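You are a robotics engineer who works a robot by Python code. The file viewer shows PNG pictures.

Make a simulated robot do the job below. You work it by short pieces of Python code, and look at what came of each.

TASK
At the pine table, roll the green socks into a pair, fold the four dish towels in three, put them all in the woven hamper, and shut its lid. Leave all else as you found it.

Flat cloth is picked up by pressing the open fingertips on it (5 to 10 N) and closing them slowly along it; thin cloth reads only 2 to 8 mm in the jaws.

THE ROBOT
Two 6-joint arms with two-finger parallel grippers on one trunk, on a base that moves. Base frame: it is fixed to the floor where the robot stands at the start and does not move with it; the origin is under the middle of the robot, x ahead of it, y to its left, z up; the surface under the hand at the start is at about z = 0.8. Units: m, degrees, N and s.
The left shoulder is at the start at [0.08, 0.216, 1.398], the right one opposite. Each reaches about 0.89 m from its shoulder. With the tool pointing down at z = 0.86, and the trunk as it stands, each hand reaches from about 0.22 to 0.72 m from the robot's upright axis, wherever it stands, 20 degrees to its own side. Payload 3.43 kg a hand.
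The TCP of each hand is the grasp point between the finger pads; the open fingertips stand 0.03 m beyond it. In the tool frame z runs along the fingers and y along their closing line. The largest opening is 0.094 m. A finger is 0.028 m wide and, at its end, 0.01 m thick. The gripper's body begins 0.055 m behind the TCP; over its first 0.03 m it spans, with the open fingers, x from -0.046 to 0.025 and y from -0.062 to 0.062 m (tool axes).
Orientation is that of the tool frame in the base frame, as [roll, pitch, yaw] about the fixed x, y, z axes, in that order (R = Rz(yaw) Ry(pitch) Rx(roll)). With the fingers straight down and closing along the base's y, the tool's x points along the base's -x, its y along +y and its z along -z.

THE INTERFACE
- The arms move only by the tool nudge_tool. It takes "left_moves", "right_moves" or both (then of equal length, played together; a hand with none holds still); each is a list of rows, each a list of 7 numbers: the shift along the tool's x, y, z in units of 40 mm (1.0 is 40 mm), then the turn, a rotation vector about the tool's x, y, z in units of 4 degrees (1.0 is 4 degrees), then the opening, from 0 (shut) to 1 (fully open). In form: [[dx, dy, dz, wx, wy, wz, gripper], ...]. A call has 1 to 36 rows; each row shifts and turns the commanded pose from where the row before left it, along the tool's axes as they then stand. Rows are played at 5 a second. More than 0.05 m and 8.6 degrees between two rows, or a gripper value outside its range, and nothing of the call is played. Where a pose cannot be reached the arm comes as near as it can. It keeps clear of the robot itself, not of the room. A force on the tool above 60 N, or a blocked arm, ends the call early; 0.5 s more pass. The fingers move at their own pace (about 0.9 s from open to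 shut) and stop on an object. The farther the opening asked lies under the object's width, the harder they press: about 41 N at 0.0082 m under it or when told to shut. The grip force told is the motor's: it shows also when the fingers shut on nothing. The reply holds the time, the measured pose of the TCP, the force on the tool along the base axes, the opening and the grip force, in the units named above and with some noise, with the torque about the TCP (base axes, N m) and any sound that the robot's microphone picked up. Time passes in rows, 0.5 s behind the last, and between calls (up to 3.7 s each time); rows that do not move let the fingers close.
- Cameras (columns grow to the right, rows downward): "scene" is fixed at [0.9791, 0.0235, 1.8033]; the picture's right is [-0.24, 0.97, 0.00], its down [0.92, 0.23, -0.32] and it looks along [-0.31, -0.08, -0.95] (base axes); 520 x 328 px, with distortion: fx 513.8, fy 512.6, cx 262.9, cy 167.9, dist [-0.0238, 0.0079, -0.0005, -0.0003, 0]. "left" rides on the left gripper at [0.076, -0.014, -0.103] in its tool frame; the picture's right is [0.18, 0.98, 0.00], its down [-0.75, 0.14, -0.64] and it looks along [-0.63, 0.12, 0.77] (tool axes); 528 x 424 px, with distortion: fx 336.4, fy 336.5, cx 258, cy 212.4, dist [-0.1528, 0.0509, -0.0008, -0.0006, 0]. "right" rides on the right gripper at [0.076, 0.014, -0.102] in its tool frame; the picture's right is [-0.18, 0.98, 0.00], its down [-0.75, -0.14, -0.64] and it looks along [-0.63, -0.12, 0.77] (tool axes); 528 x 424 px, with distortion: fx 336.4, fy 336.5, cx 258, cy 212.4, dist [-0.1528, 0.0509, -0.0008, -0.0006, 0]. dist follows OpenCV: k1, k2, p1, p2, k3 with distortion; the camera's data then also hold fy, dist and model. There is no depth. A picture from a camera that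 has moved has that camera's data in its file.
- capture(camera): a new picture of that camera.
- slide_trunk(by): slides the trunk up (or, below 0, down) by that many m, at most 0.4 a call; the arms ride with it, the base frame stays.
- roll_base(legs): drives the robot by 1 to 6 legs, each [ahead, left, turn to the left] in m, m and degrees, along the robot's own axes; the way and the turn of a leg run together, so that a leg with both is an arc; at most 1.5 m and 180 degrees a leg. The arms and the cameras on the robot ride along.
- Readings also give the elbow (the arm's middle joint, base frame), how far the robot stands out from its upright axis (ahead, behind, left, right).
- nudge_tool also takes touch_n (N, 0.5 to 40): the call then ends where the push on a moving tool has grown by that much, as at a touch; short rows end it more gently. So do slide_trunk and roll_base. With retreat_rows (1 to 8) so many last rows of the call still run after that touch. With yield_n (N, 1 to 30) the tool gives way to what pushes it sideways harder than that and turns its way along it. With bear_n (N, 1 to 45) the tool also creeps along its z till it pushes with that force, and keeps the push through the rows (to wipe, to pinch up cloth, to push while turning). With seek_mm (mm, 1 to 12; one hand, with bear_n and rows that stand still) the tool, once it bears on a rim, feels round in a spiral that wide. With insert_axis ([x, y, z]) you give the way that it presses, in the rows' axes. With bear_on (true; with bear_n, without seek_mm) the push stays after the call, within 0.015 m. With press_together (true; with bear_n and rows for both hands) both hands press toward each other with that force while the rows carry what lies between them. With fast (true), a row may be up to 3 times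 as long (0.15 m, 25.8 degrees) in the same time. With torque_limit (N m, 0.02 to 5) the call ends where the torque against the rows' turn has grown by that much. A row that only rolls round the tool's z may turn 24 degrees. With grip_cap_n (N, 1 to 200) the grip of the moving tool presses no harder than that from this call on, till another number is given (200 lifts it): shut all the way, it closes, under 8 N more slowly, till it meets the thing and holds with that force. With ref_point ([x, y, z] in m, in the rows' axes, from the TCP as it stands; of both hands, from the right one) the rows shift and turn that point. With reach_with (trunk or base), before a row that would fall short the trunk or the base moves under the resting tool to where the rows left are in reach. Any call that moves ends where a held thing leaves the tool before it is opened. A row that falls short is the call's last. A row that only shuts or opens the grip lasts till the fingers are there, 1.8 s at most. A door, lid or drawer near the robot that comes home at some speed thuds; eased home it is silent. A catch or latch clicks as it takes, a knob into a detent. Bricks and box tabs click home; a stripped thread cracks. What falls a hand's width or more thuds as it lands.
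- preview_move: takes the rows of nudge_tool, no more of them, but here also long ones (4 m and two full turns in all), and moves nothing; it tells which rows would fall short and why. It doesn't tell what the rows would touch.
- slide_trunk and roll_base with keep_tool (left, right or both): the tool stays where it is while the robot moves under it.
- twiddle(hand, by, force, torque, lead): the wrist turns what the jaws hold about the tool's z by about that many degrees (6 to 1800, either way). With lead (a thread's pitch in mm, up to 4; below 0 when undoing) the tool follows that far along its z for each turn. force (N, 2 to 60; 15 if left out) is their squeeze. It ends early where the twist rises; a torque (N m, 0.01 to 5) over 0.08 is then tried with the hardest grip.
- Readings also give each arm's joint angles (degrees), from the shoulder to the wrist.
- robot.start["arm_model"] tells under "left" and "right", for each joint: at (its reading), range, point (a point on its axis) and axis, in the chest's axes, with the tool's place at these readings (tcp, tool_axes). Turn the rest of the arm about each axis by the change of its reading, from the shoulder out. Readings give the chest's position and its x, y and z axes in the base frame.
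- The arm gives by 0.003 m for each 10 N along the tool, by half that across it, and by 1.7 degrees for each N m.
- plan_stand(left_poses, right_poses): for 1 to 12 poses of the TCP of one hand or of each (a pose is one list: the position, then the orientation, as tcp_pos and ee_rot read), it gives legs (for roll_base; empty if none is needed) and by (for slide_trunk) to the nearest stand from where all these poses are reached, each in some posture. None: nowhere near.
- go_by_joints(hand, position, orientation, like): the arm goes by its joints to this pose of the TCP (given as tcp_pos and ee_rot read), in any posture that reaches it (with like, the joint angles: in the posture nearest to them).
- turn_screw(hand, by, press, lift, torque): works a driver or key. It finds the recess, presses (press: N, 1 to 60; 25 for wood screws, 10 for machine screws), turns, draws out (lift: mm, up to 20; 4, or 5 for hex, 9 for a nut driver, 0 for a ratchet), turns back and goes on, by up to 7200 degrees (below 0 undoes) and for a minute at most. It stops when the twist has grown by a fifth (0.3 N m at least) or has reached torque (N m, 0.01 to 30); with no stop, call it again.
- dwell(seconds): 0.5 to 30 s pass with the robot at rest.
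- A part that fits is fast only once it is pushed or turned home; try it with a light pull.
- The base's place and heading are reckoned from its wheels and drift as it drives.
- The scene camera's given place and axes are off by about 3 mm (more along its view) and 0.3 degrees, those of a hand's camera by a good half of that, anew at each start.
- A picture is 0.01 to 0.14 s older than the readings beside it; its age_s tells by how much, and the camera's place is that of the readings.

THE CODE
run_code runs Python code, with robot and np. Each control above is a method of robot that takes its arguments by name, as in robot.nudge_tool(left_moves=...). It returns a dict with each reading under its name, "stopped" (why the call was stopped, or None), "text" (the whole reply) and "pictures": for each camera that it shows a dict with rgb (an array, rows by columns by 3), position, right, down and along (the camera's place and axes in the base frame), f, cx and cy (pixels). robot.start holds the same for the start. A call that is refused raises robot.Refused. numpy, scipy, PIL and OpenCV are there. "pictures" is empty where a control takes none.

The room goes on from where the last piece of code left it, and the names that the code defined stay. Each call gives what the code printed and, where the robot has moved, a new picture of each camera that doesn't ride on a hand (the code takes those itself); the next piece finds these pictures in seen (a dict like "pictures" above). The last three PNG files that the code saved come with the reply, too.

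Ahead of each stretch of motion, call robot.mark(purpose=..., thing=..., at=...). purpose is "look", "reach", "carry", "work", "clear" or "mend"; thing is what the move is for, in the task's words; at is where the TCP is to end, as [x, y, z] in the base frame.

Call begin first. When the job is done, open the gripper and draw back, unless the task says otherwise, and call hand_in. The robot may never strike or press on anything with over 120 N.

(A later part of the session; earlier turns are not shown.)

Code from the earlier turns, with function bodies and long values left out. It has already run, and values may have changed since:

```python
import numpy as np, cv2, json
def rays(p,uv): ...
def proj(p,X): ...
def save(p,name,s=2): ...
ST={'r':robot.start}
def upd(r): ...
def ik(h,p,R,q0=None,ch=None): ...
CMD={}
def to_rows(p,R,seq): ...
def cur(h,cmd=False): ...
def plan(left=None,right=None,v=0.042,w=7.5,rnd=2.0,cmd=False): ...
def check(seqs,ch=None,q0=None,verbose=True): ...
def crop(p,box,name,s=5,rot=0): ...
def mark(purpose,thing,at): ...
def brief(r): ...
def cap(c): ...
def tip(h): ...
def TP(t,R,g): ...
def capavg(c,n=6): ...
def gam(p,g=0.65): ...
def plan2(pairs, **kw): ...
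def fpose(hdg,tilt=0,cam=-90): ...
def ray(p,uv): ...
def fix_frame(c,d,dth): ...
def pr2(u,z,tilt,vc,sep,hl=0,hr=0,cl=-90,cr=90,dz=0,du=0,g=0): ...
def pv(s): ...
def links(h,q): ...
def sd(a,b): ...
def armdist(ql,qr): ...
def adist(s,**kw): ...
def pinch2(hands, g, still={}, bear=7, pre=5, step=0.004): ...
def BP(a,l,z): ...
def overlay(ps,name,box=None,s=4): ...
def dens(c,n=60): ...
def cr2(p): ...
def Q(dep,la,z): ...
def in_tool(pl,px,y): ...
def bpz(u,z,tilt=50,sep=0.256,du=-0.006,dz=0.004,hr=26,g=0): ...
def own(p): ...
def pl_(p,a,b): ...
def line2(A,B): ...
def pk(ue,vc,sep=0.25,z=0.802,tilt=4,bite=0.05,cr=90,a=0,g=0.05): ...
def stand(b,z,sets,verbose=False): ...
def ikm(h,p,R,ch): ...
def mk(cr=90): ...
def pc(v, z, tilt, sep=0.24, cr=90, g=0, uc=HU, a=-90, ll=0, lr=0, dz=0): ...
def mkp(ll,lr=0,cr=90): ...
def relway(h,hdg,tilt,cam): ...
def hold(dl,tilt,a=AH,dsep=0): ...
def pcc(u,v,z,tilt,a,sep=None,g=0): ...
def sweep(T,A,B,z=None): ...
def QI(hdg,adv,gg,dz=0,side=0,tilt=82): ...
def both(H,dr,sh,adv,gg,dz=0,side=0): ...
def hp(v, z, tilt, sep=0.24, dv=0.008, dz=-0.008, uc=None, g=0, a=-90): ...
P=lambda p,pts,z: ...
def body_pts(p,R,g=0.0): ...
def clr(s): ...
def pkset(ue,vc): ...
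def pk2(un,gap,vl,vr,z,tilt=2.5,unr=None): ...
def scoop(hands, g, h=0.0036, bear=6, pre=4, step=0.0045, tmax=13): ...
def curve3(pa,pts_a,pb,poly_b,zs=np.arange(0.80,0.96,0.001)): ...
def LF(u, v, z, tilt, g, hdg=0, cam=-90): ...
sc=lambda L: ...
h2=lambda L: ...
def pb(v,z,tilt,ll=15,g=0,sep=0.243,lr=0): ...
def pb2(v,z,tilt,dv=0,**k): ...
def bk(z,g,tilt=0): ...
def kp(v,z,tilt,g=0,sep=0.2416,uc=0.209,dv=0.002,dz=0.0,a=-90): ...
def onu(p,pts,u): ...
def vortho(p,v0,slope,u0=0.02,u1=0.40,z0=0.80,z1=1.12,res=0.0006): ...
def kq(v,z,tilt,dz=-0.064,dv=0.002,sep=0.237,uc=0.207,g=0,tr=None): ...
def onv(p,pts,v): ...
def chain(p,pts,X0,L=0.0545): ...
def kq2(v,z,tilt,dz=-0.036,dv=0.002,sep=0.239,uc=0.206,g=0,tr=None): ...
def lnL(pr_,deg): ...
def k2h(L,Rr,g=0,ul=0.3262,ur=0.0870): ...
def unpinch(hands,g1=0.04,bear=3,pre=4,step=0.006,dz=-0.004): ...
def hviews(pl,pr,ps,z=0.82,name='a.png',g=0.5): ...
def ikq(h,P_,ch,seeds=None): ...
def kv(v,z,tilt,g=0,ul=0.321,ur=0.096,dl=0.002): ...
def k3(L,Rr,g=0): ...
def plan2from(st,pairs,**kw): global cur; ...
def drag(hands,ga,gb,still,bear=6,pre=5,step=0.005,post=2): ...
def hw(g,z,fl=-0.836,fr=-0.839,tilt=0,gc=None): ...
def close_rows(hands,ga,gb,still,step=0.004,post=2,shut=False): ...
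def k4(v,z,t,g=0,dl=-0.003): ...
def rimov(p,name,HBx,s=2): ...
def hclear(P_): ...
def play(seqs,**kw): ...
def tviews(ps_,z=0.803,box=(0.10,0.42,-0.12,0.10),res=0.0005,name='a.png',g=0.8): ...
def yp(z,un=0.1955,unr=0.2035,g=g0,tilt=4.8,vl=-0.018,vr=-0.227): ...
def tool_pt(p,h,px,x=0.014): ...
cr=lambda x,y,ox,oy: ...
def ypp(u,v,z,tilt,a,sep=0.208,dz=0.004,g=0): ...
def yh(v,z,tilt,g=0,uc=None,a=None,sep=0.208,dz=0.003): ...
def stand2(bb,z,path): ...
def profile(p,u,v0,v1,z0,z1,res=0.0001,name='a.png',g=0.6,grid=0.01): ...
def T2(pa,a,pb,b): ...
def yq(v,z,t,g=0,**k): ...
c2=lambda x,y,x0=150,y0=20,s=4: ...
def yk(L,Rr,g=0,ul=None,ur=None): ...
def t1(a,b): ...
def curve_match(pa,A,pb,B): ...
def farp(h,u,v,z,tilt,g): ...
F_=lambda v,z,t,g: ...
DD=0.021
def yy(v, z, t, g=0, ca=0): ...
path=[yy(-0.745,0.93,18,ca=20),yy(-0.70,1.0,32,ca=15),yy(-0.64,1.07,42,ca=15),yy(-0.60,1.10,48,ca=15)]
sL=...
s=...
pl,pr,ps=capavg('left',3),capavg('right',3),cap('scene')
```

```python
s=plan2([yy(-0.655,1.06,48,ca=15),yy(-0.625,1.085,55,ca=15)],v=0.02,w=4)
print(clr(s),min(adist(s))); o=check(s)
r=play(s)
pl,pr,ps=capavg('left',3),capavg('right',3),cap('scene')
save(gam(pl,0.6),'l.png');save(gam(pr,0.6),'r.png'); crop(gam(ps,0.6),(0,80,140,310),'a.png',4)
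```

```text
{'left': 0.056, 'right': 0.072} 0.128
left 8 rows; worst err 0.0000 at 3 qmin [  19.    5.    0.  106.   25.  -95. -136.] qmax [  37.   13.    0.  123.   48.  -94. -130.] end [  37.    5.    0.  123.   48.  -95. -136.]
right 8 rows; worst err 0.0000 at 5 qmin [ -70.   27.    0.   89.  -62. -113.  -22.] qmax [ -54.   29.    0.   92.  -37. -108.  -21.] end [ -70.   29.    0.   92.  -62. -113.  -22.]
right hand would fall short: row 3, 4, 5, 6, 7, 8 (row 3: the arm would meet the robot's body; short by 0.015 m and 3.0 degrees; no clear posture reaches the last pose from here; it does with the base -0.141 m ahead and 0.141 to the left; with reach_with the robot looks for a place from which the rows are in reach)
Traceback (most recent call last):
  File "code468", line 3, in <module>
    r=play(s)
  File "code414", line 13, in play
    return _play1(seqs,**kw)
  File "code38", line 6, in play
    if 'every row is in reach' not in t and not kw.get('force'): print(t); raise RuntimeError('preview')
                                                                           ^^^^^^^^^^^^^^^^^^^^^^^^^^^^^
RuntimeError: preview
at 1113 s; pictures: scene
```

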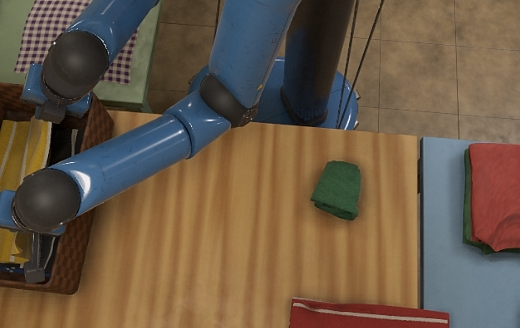

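```python
def prev(s):
    rows={h:to_rows(*cur(h)[:2],v) for h,v in s.items()}
    return robot.preview_move(**{h+'_moves':rw[:36] for h,rw in rows.items()})['text'][:170]
for tgt in [(-0.69,1.065,45),(-0.70,1.065,45),(-0.71,1.065,42),(-0.70,1.065,40),(-0.72,1.18,60),(-0.74,1.18,55),(-0.70,1.18,60)]:
    s=plan2([yy(*tgt,ca=5)],v=0.012,w=4); o=check(s,verbose=False)
    print(tgt,len(s['left']),o['right'][0][-1].round(),round(o['right'][1].max(),4),prev(s))
```

```text
(-0.69, 1.065, 45) 8 [ -59.   29.    0.   94.  -49. -111.  -26.] 0.0 right hand would fall short: row 5, 6, 7 (row 5: the arm would meet the robot's body; short by 0.004 m and 1.0 degrees; no clear posture reaches the last pose from here; 
(-0.7, 1.065, 45) 8 [ -58.   29.    0.   94.  -49. -110.  -26.] 0.0 right hand would fall short: row 6, 7 (row 6: the arm would meet the robot's body; short by 0.004 m and 1.0 degrees; no clear posture reaches the last pose from here; it 
(-0.71, 1.065, 42) 8 [ -56.   30.    0.   94.  -46. -111.  -27.] 0.0 every row is in reach
(-0.7, 1.065, 40) 8 [ -56.   30.    0.   94.  -44. -113.  -27.] 0.0 every row is in reach
(-0.72, 1.18, 60) 17 [ -60.   34.    0.   98.  -66. -109.  -38.] 0.0 right hand would fall short: row 9, 10, 11, 12, 13, 14, 15, 16 (row 9: the arm would meet the robot's body; short by 0.01 m and 1.0 degrees; no clear posture reaches the 
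(-0.74, 1.18, 55) 17 [ -56.   36.    0.   98.  -61. -111.  -40.] 0.0 every row is in reach
(-0.7, 1.18, 60) 17 [ -62.   34.    0.   98.  -67. -110.  -38.] 0.0 right hand would fall short: row 7, 8, 9, 10, 11, 12, 13, 14, 15, 16, 17 (row 7: the arm would meet the robot's body; short by 0.008 m and 1.0 degrees; no clear posture r
at 1113 s; pictures: scene
```

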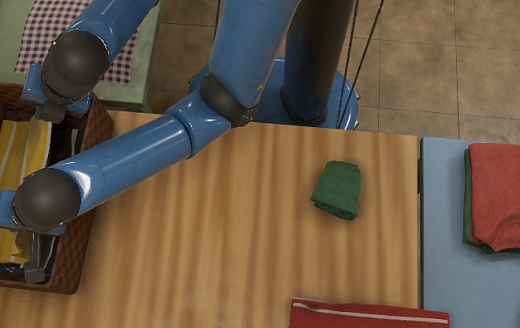

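```python
s=plan2([yy(-0.70,1.063,40,ca=10)],v=0.02,w=4); r=play(s,quiet=True)
r=upd(robot.slide_trunk(by=0.075)); CMD.clear(); brief(r)
pl,pr,ps=capavg('left',3),capavg('right',3),capavg('scene',3)
save(gam(pl,0.6),'l.png');save(gam(pr,0.6),'r.png'); crop(gam(ps,0.6),(0,80,140,310),'a.png',4)
```

```text
t 1116.6 stopped: None
  left [ 0.301  -0.6864  1.1399] z [ 0.   -0.64 -0.77] y [ 0.   -0.77  0.64] F [-0.5 -2.1 -2.1] gap 0.0023 gf 40.7 q [22, 15, 0, 114, 30, -99, -127]
  right [ 0.1071 -0.6806  1.1596] z [-0.   -0.64 -0.77] y [ 0.    0.77 -0.64] F [-1.1 -0.1 -2.6] gap 0.0023 gf 12.7 q [-56, 30, 0, 94, -44, -113, -26]
  base [ -0.236  -0.332 -60.9  ] chest z 1.4658
  | stops so far: 1
at 1117 s; pictures: scene, l.png, r.png, a.png
```

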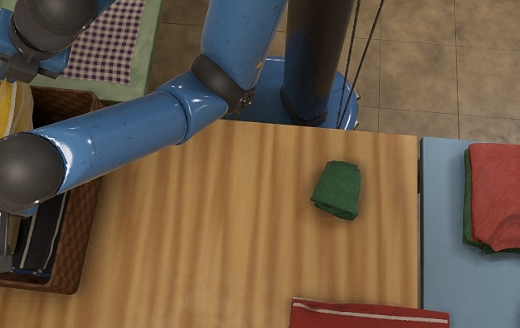

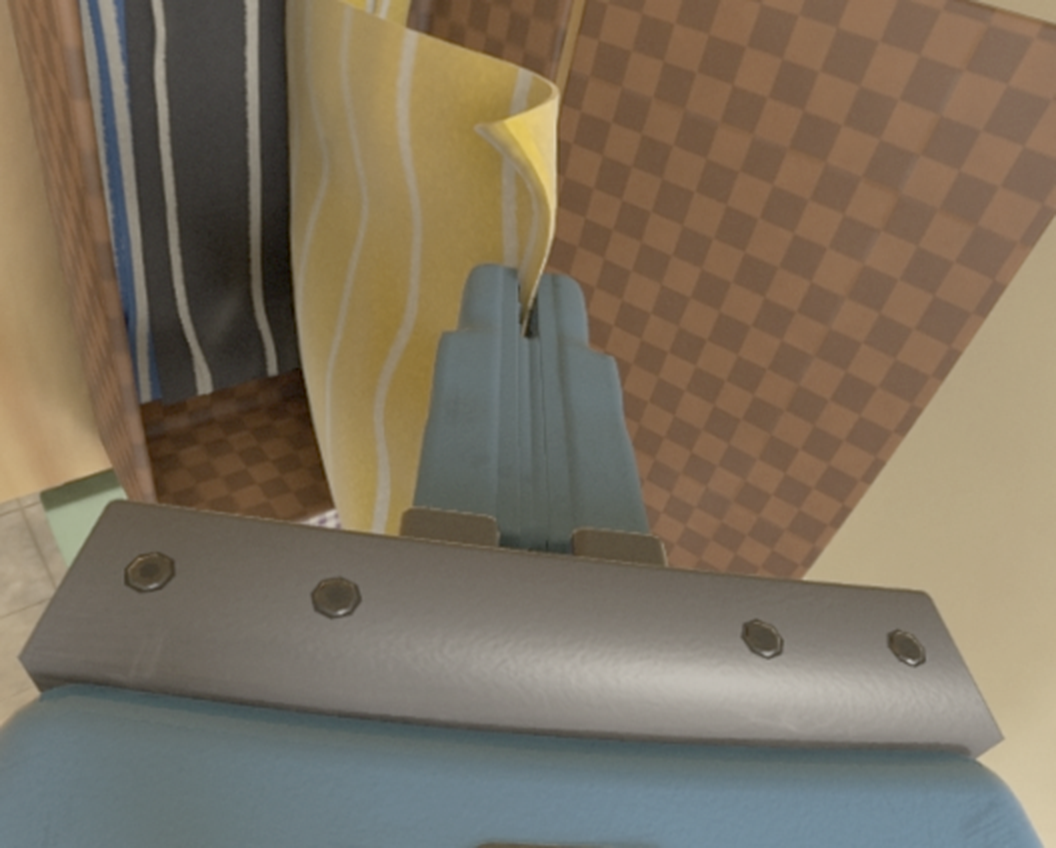

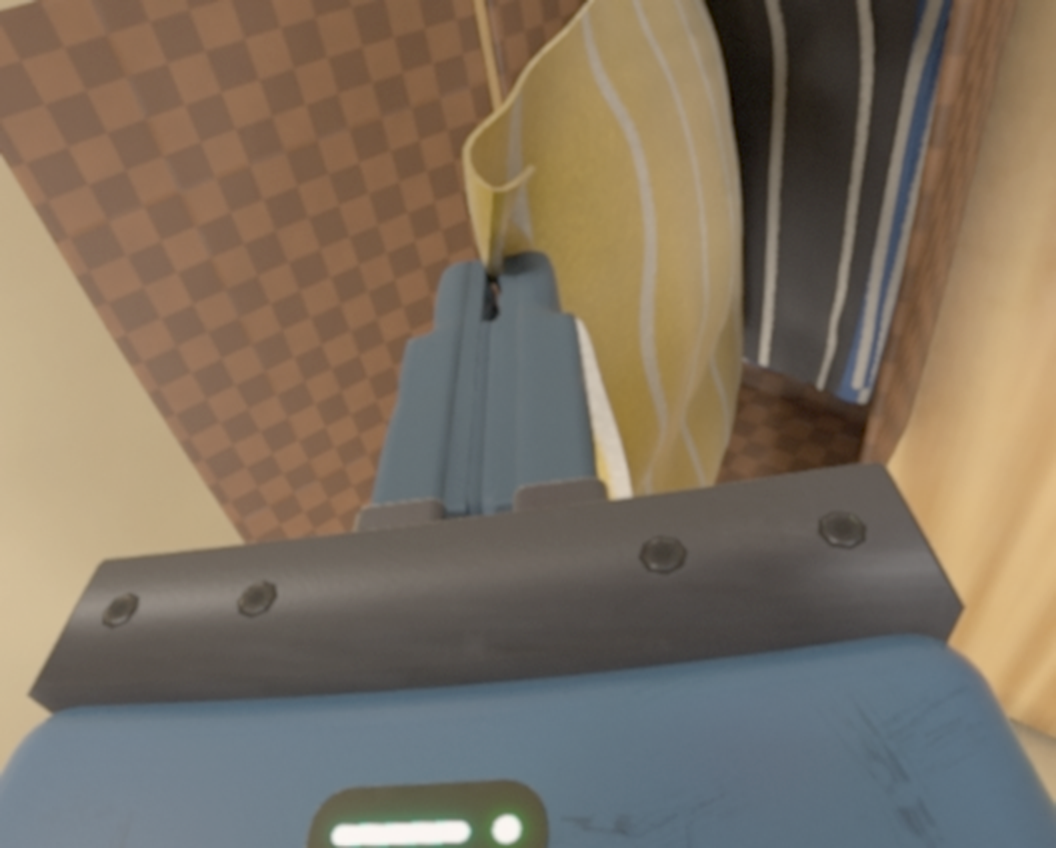

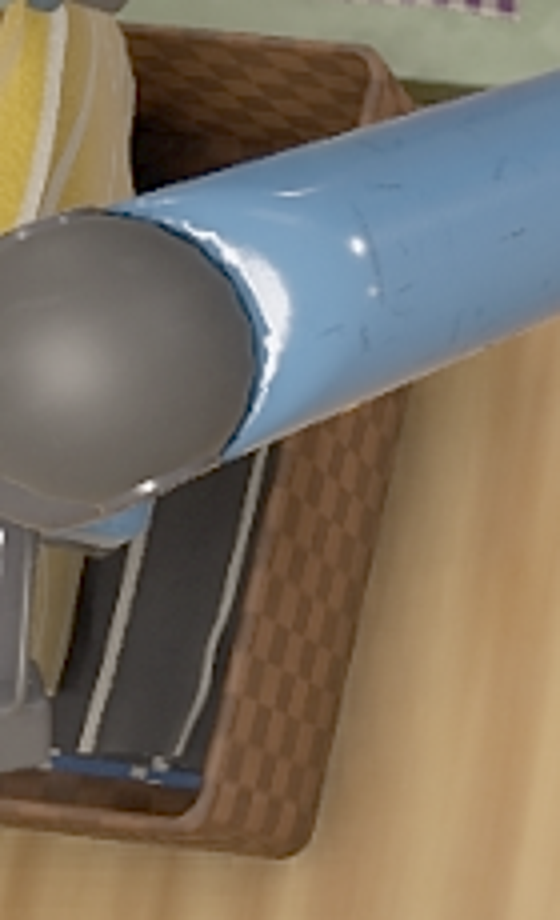

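```python
crop(gam(pl,0.6),(130,0,260,60),'a.png',8)
for z in (0.815,0.83,0.845): print(z,P(pl,[(409,3),(404,24),(388,3)],z))
print(proj(pl,np.array([[0.348,-0.888,0.81],[0.30,-0.887,0.81],[0.348,-0.86,0.818],[0.30,-0.86,0.818]]))*2)
print(proj(pr,np.array([[0.057,-0.881,0.81],[0.10,-0.881,0.81],[0.057,-0.86,0.818],[0.10,-0.86,0.818]]))*2)
```

```text
0.815 [array([ 0.315, -0.868,  0.815]), array([ 0.303, -0.866,  0.815]), array([ 0.314, -0.853,  0.815])]
0.83 [array([ 0.317, -0.858,  0.83 ]), array([ 0.305, -0.856,  0.83 ]), array([ 0.317, -0.844,  0.83 ])]
0.845 [array([ 0.32 , -0.848,  0.845]), array([ 0.308, -0.846,  0.845]), array([ 0.319, -0.834,  0.845])]
[[437.9385 -53.249 ]
 [427.2303  27.7171]
 [406.3833 -56.3669]
 [398.2795  29.0666]]
[[610.4202 -63.2869]
 [618.0485   8.5844]
 [632.1399 -65.4464]
 [638.9839   9.4676]]
at 1117 s; pictures: a.png
```

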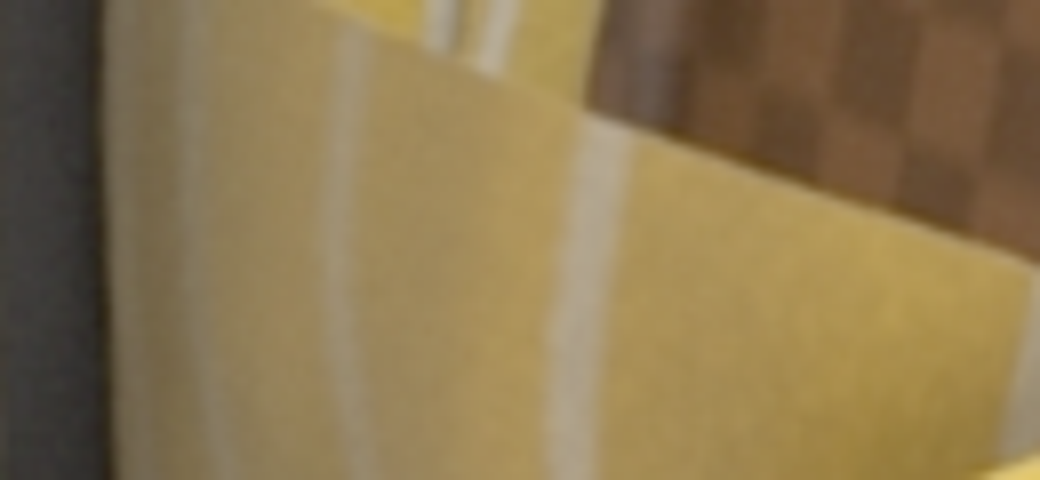

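```python
tgt=yy(-0.79,1.213,48,ca=0)
for d in (8,-8):
    L,_=lnL(tgt,d); print(d,L[1][:,2].round(2), (L[0]+L[1]@[0.076,-0.014,-0.103]).round(3))
sgn=1 if lnL(tgt,8)[0][1][0,2]>0 else -1
s=plan2([lnL(tgt,8*sgn)],v=0.018,w=4); o=check(s); print(clr(s),min(adist(s)),prev(s))
```

```text
8 [ 0.14 -0.74 -0.66] [ 0.358 -0.678  1.277]
-8 [-0.14 -0.74 -0.66] [ 0.395 -0.694  1.263]
left 8 rows; worst err 0.0000 at 5 qmin [  12.   16.    0.  112.   22.  -99. -127.] qmax [  21.   23.    0.  114.   30.  -91. -118.] end [  12.   23.    0.  112.   22.  -91. -118.]
right 8 rows; worst err 0.0000 at 7 qmin [ -56.   30.    0.   94.  -50. -113.  -39.] qmax [ -49.   36.    0.   95.  -44. -108.  -27.] end [ -49.   36.    0.   95.  -50. -108.  -39.]
{'left': 0.135, 'right': 0.162} 0.146 every row is in reach
at 1117 s; pictures: scene
```

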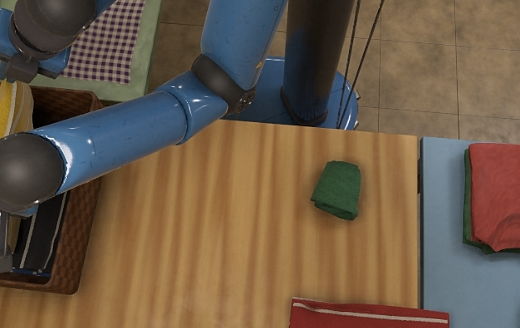

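```python
s=plan2([lnL(tgt,6)],v=0.016,w=4); r=play(s)
pl,pr,ps=capavg('left',4),capavg('right',3),capavg('scene',3)
save(gam(pl,0.6),'l.png');save(gam(pr,0.6),'r.png'); crop(gam(pl,0.6),(60,0,220,90),'a.png',7)
print(proj(pl,np.array([[0.348,-0.888,0.81],[0.30,-0.887,0.81],[0.348,-0.86,0.818],[0.30,-0.86,0.818],[0.348,-0.82,0.818]]))*2)
```

```text
t 1119.6 stopped: None
  left [ 0.2971 -0.7716  1.213 ] z [ 0.1  -0.74 -0.66] y [-0.   -0.67  0.74] F [-1.5 -1.9 -2.1] gap 0.0023 gf 41.3 q [13, 24, 0, 112, 24, -92, -118]
  right [ 0.1068 -0.7679  1.2339] z [ 0.   -0.74 -0.67] y [ 0.    0.67 -0.74] F [-0.9  1.3 -2.3] gap 0.0023 gf 12.4 q [-49, 36, 0, 95, -50, -108, -39]
  base [ -0.236  -0.332 -60.9  ] chest z 1.4657
  | stops so far: 1
[[159.1365 -33.7529]
 [162.0694  50.7095]
 [116.7961 -38.7328]
 [124.5216  51.558 ]
 [ 37.8396 -50.0478]]
at 1121 s; pictures: scene, l.png, r.png, a.png
```

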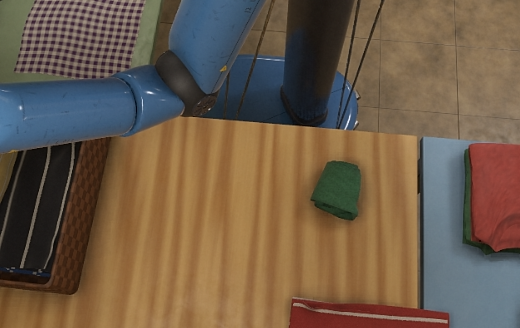

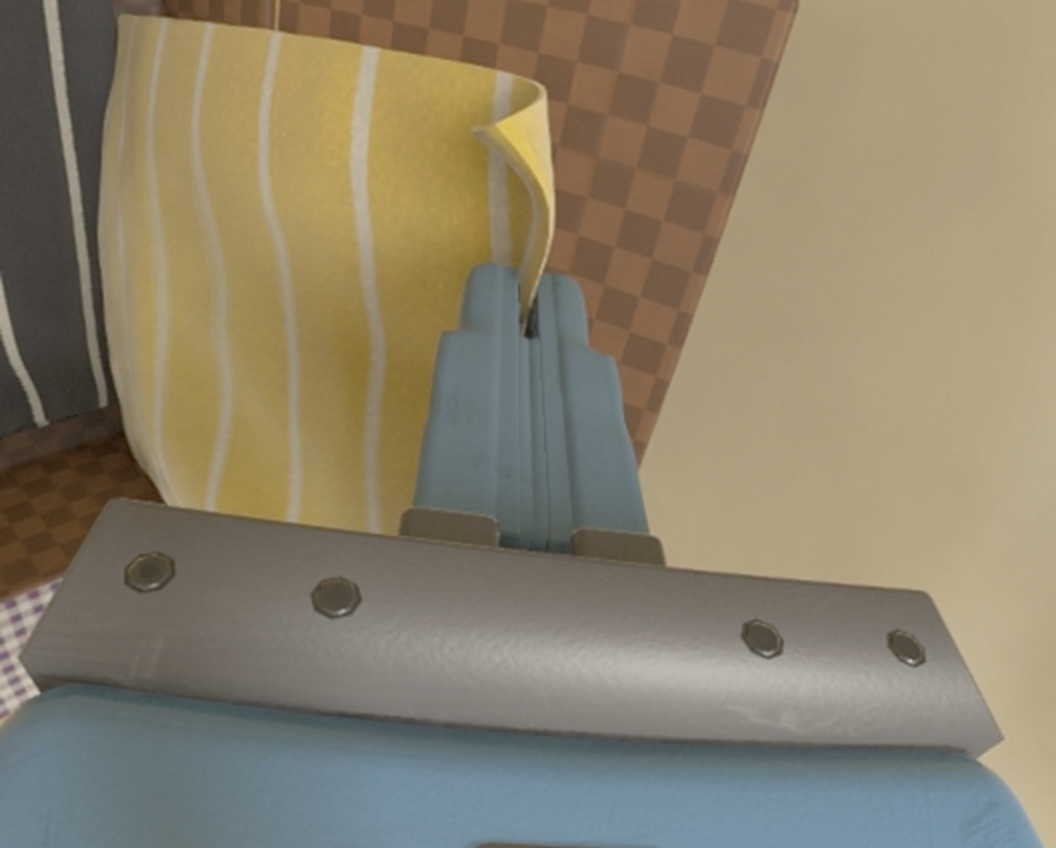

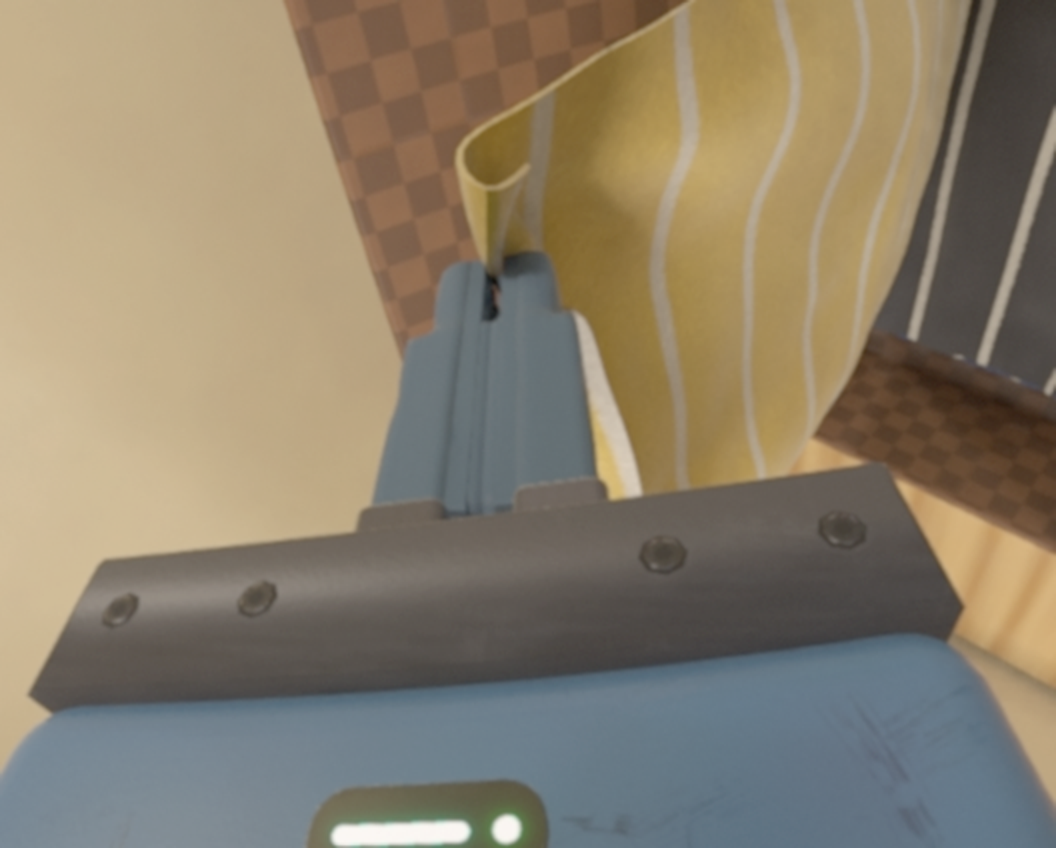

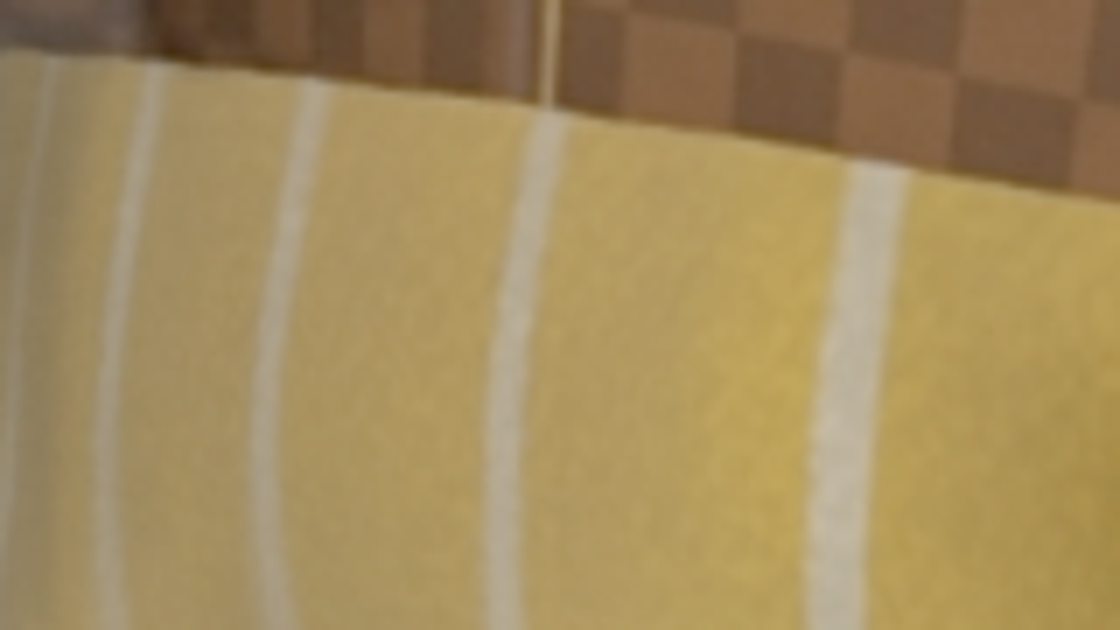

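```python
def chain2(p,pts,X0,L0,L=0.0545):
    o=np.array(p['position'])[1:]; out=[np.array(X0[1:])]; Ls=[L0]+[L]*len(pts)
    for (x,y),l in zip(pts,Ls):
        d=rays(p,[(x/2,y/2)])[0][1:]; d=d/np.linalg.norm(d); w=o-out[-1]; b=d@w; c=w@w-l*l
        t=-b+np.sqrt(max(0,b*b-c)); out.append(o+t*d)
    return np.array(out).round(3)
print(tip('left'),tip('right'))
print(chain2(pl,[(497,200),(358,180),(265,130),(197,110),(150,110),(124,100)],tip('left'),0.027))
print(chain2(pr,[(535,200),(660,240),(757,200),(830,190),(893,160)],tip('right'),0.046))
print(P(pl,[(118,30),(104,130),(100,240),(112,370)],0.818),P(pr,[(965,20),(935,150),(905,260),(872,330)],0.818))
crop(gam(ps,0.6),(0,120,110,300),'a.png',5)
```

```text
[ 0.3002 -0.7938  1.1931] [ 0.1069 -0.7901  1.2137]
[[-0.794  1.193]
 [-0.808  1.17 ]
 [-0.809  1.116]
 [-0.81   1.061]
 [-0.813  1.007]
 [-0.817  0.953]
 [-0.826  0.899]]
[[-0.79   1.214]
 [-0.82   1.178]
 [-0.822  1.124]
 [-0.817  1.07 ]
 [-0.813  1.015]
 [-0.807  0.961]]
[array([ 0.312, -0.857,  0.818]), array([ 0.254, -0.843,  0.818]), array([ 0.184, -0.833,  0.818]), array([ 0.085, -0.828,  0.818])] [array([ 0.126, -0.83 ,  0.818]), array([ 0.205, -0.834,  0.818]), array([ 0.289, -0.842,  0.818]), array([ 0.357, -0.858,  0.818])]
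at 1121 s; pictures: a.png
```

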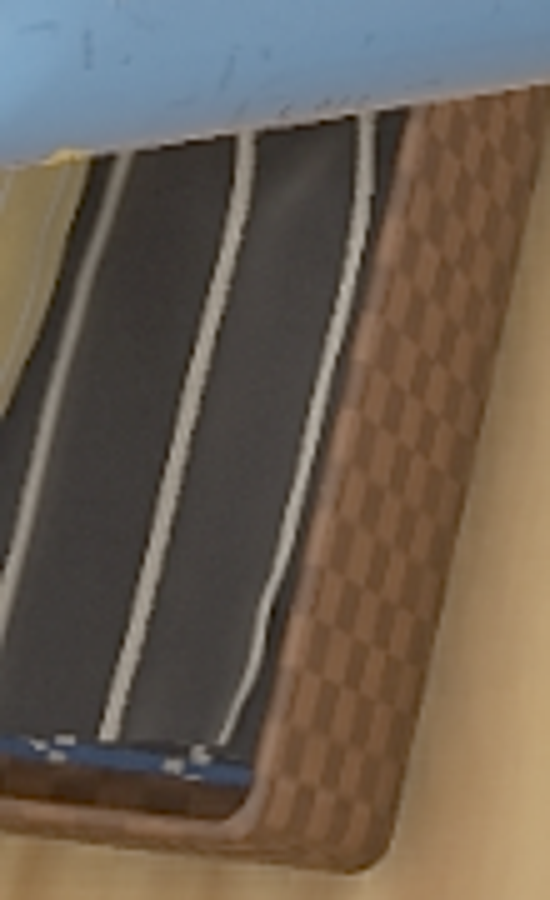

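```python
s=plan2([lnL(yy(-0.80,1.233,50,ca=0),6)],v=0.008,w=4); print(prev(s)); r=play(s)
pl,pr,ps=capavg('left',4),capavg('right',3),capavg('scene',3)
save(gam(pl,0.6),'l.png');save(gam(pr,0.6),'r.png'); crop(gam(ps,0.6),(0,120,110,300),'a.png',5)
```

```text
every row is in reach
t 1122.2 stopped: None
  left [ 0.2986 -0.7794  1.2311] z [ 0.1  -0.76 -0.64] y [-0.   -0.64  0.76] F [-1.8 -2.  -3.1] gap 0.0023 gf 40.9 q [13, 26, 0, 112, 25, -92, -117]
  right [ 0.1076 -0.7769  1.2521] z [ 0.   -0.77 -0.64] y [ 0.    0.64 -0.77] F [-1.  -0.2 -2.8] gap 0.0023 gf 12.8 q [-48, 37, 0, 96, -52, -108, -41]
  base [ -0.236  -0.332 -60.9  ] chest z 1.4657
  | stops so far: 1
at 1123 s; pictures: scene, l.png, r.png, a.png
```

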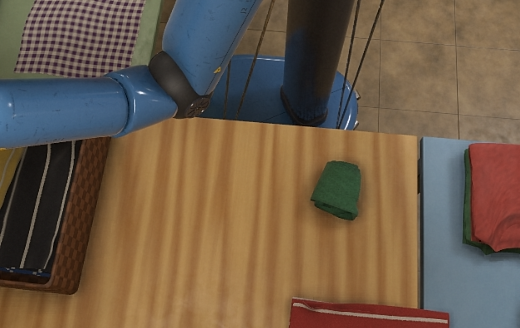

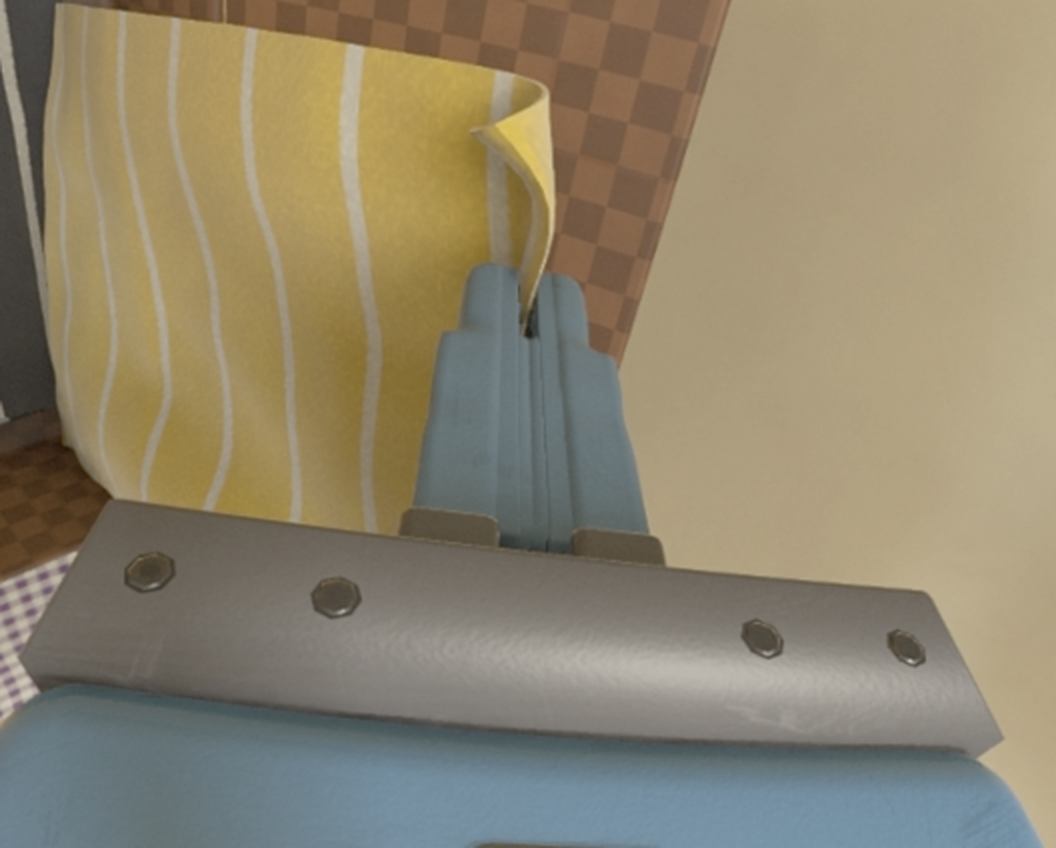

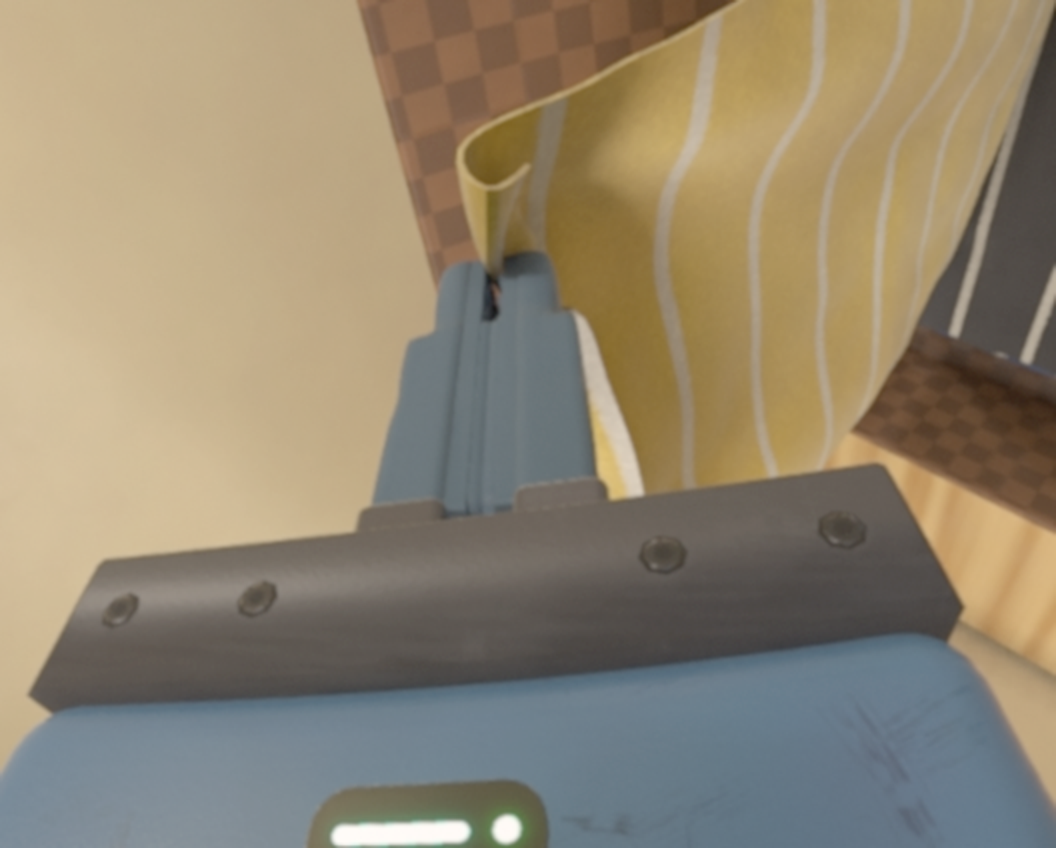

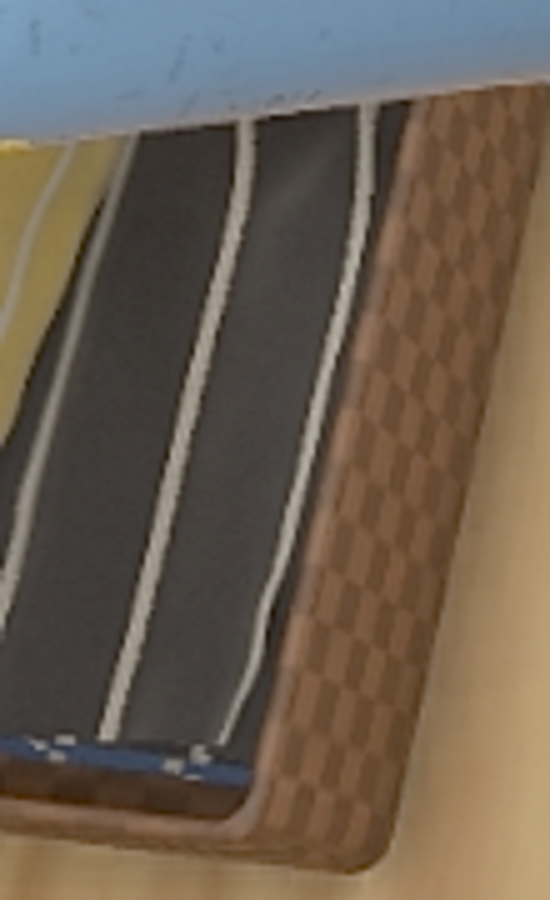

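```python
print(chain2(pl,[(497,200),(349,150),(246,110),(172,90),(121,70),(85,60),(62,50)],tip('left'),0.027))
print(chain2(pr,[(537,200),(662,240),(755,230),(825,220),(884,210),(937,190),(975,190)],tip('right'),0.046))
print(P(pl,[(55,8),(47,100),(43,200),(48,330),(63,440)],0.825),P(pr,[(1050,25),(1010,120),(965,235),(920,320)],0.825))
crop(gam(pl,0.6),(0,0,100,260),'a.png',4)
```

```text
[[-0.802  1.212]
 [-0.817  1.19 ]
 [-0.816  1.135]
 [-0.816  1.081]
 [-0.817  1.026]
 [-0.821  0.972]
 [-0.827  0.918]
 [-0.836  0.864]]
[[-0.8    1.233]
 [-0.83   1.198]
 [-0.835  1.144]
 [-0.833  1.089]
 [-0.832  1.035]
 [-0.828  0.98 ]
 [-0.823  0.926]
 [-0.819  0.872]]
[array([ 0.32 , -0.849,  0.825]), array([ 0.27 , -0.837,  0.825]), array([ 0.211, -0.826,  0.825]), array([ 0.122, -0.814,  0.825]), array([ 0.031, -0.808,  0.825])] [array([ 0.133, -0.814,  0.825]), array([ 0.186, -0.822,  0.825]), array([ 0.267, -0.833,  0.825]), array([ 0.345, -0.852,  0.825])]
at 1123 s; pictures: a.png
```

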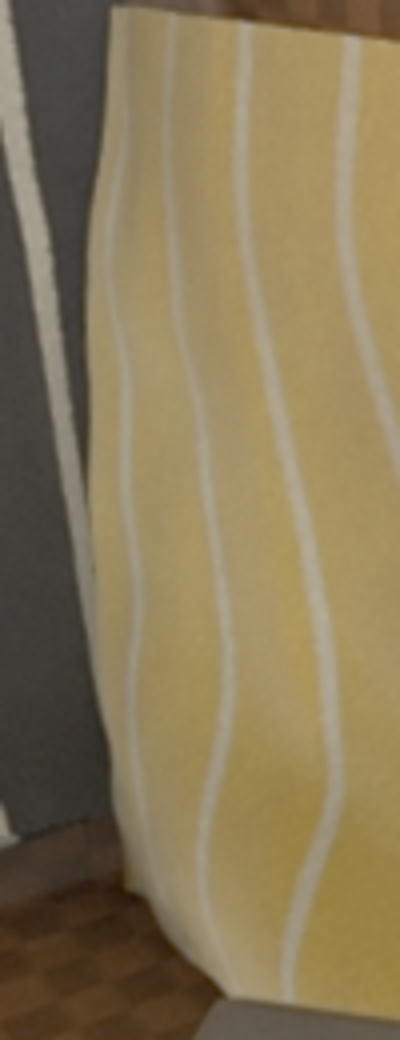

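```python
s=plan2([lnL(yk((-0.803,1.226,50),(-0.818,1.237,50)),6)],v=0.006,w=4); print(prev(s),clr(s)); r=play(s,quiet=True)
pl,pr,ps=capavg('left',4),capavg('right',3),capavg('scene',3)
save(gam(pl,0.6),'l.png');save(gam(pr,0.6),'r.png'); crop(gam(pl,0.6),(0,0,100,260),'a.png',4)
```

```text
every row is in reach {'left': 0.284, 'right': 0.303}
at 1125 s; pictures: scene, l.png, r.png, a.png
```

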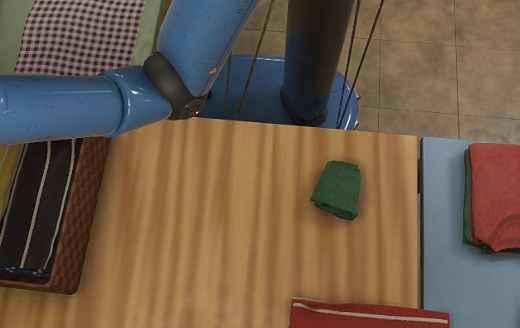

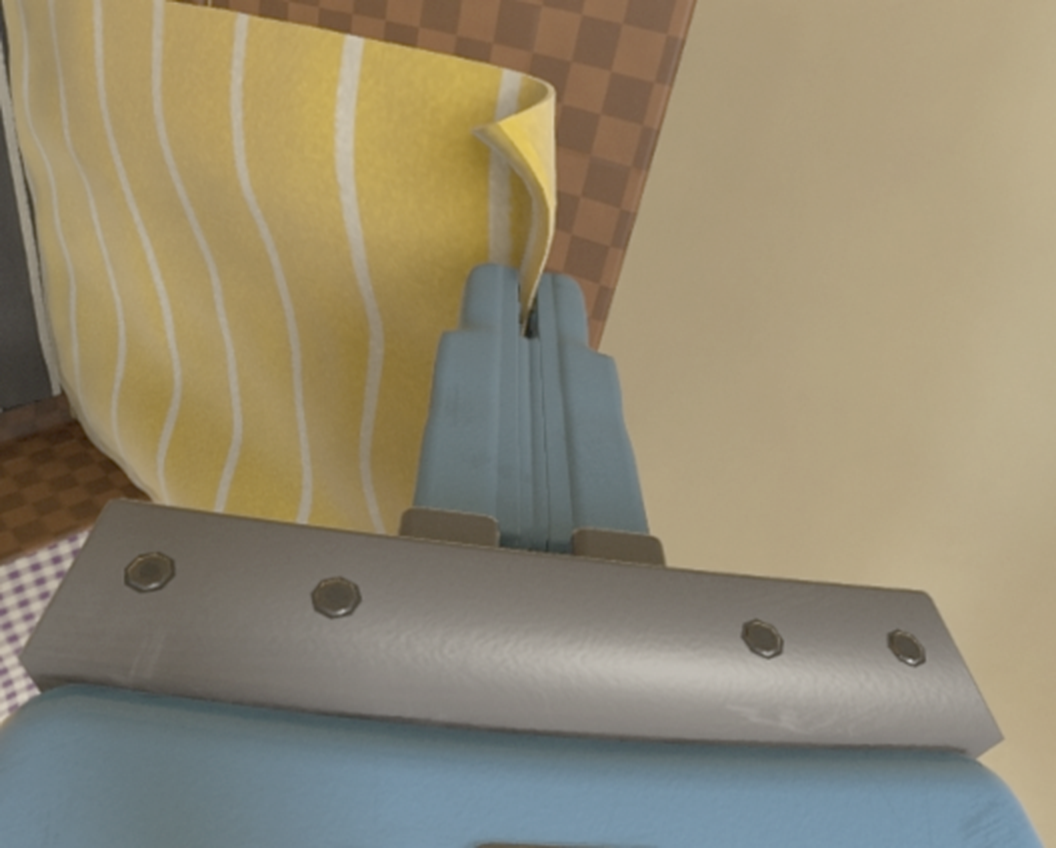

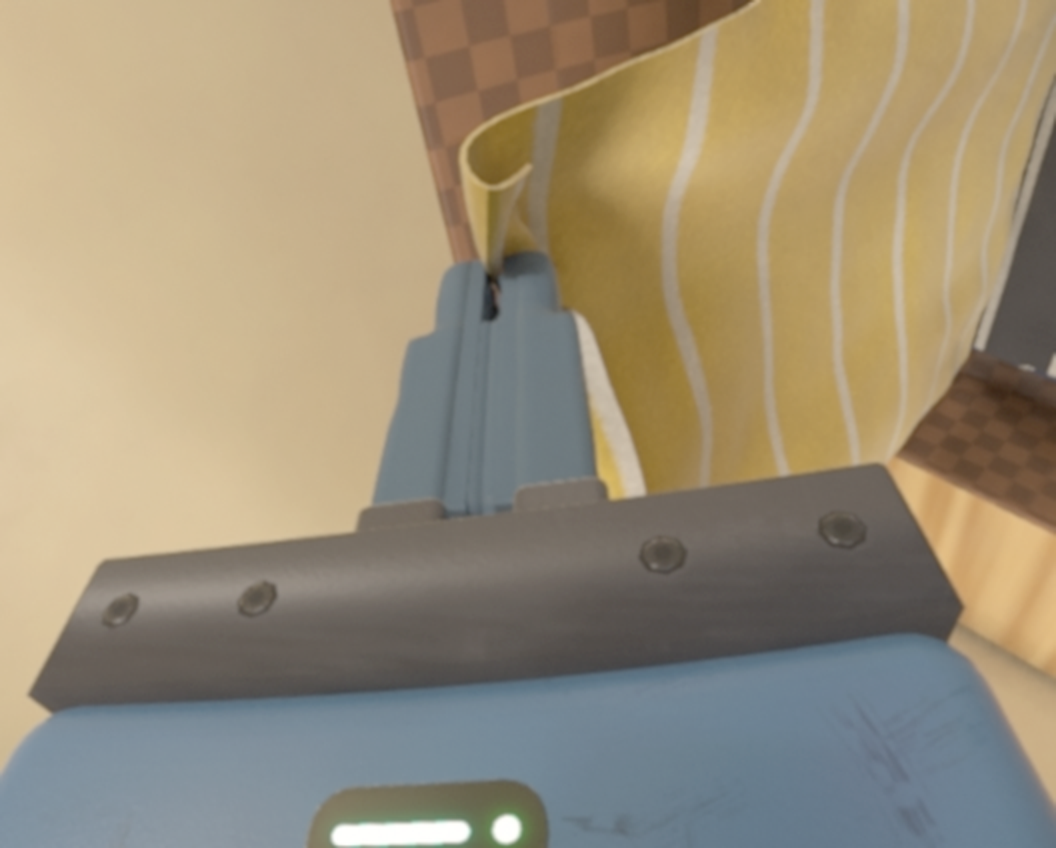

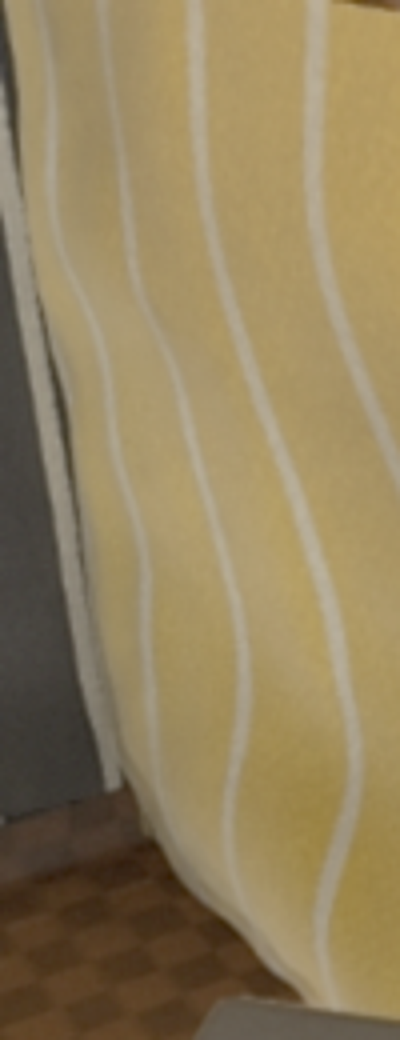

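```python
def yz(v,z,t,dv=0.0,dz=-0.014,lean=0,g=0):
    pr_=yk((v+dv,z+dz,t),(v,z,t),g); return lnL(pr_,lean) if lean else pr_
path=[yz(-0.829,1.232,50,0.014,-0.012,6),yz(-0.826,1.218,49,0.012,-0.012,6),yz(-0.79,1.196,46,0.008,-0.013,4),yz(-0.735,1.158,41,0.0,-0.014,2)]
s=plan2(path,v=0.009,w=3,rnd=1); o=check(s); print(prev(s),clr(s)); r=play(s)
pl,pr,ps=capavg('left',4),capavg('right',3),capavg('scene',3)
save(gam(pl,0.6),'l.png');save(gam(pr,0.6),'r.png'); crop(gam(pl,0.6),(80,0,240,90),'a.png',7)
```

```text
left 16 rows; worst err 0.0000 at 15 qmin [  11.   19.    0.  109.   24.  -99. -124.] qmax [  18.   27.    0.  113.   27.  -91. -116.] end [  18.   19.    0.  113.   27.  -99. -124.]
right 16 rows; worst err 0.0000 at 1 qmin [ -53.   32.    0.   93.  -51. -112.  -42.] qmax [ -45.   38.    0.   95.  -44. -105.  -31.] end [ -53.   32.    0.   95.  -44. -112.  -31.]
every row is in reach {'left': 0.132, 'right': 0.141}
t 1128.2 stopped: None
  left [ 0.2991 -0.7153  1.1666] z [ 0.04 -0.66 -0.75] y [ 0.   -0.75  0.66] F [-1.8 -1.9  0.1] gap 0.0023 gf 41.5 q [18, 19, 0, 114, 27, -98, -123]
  right [ 0.1069 -0.7149  1.1809] z [ 0.   -0.66 -0.75] y [-0.    0.75 -0.66] F [-0.4 -1.3 -0.9] gap 0.0023 gf 12.8 q [-53, 32, 0, 95, -44, -112, -31]
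  base [ -0.236  -0.332 -60.9  ] chest z 1.4658
  | stops so far: 1
at 1129 s; pictures: scene, l.png, r.png, a.png
```

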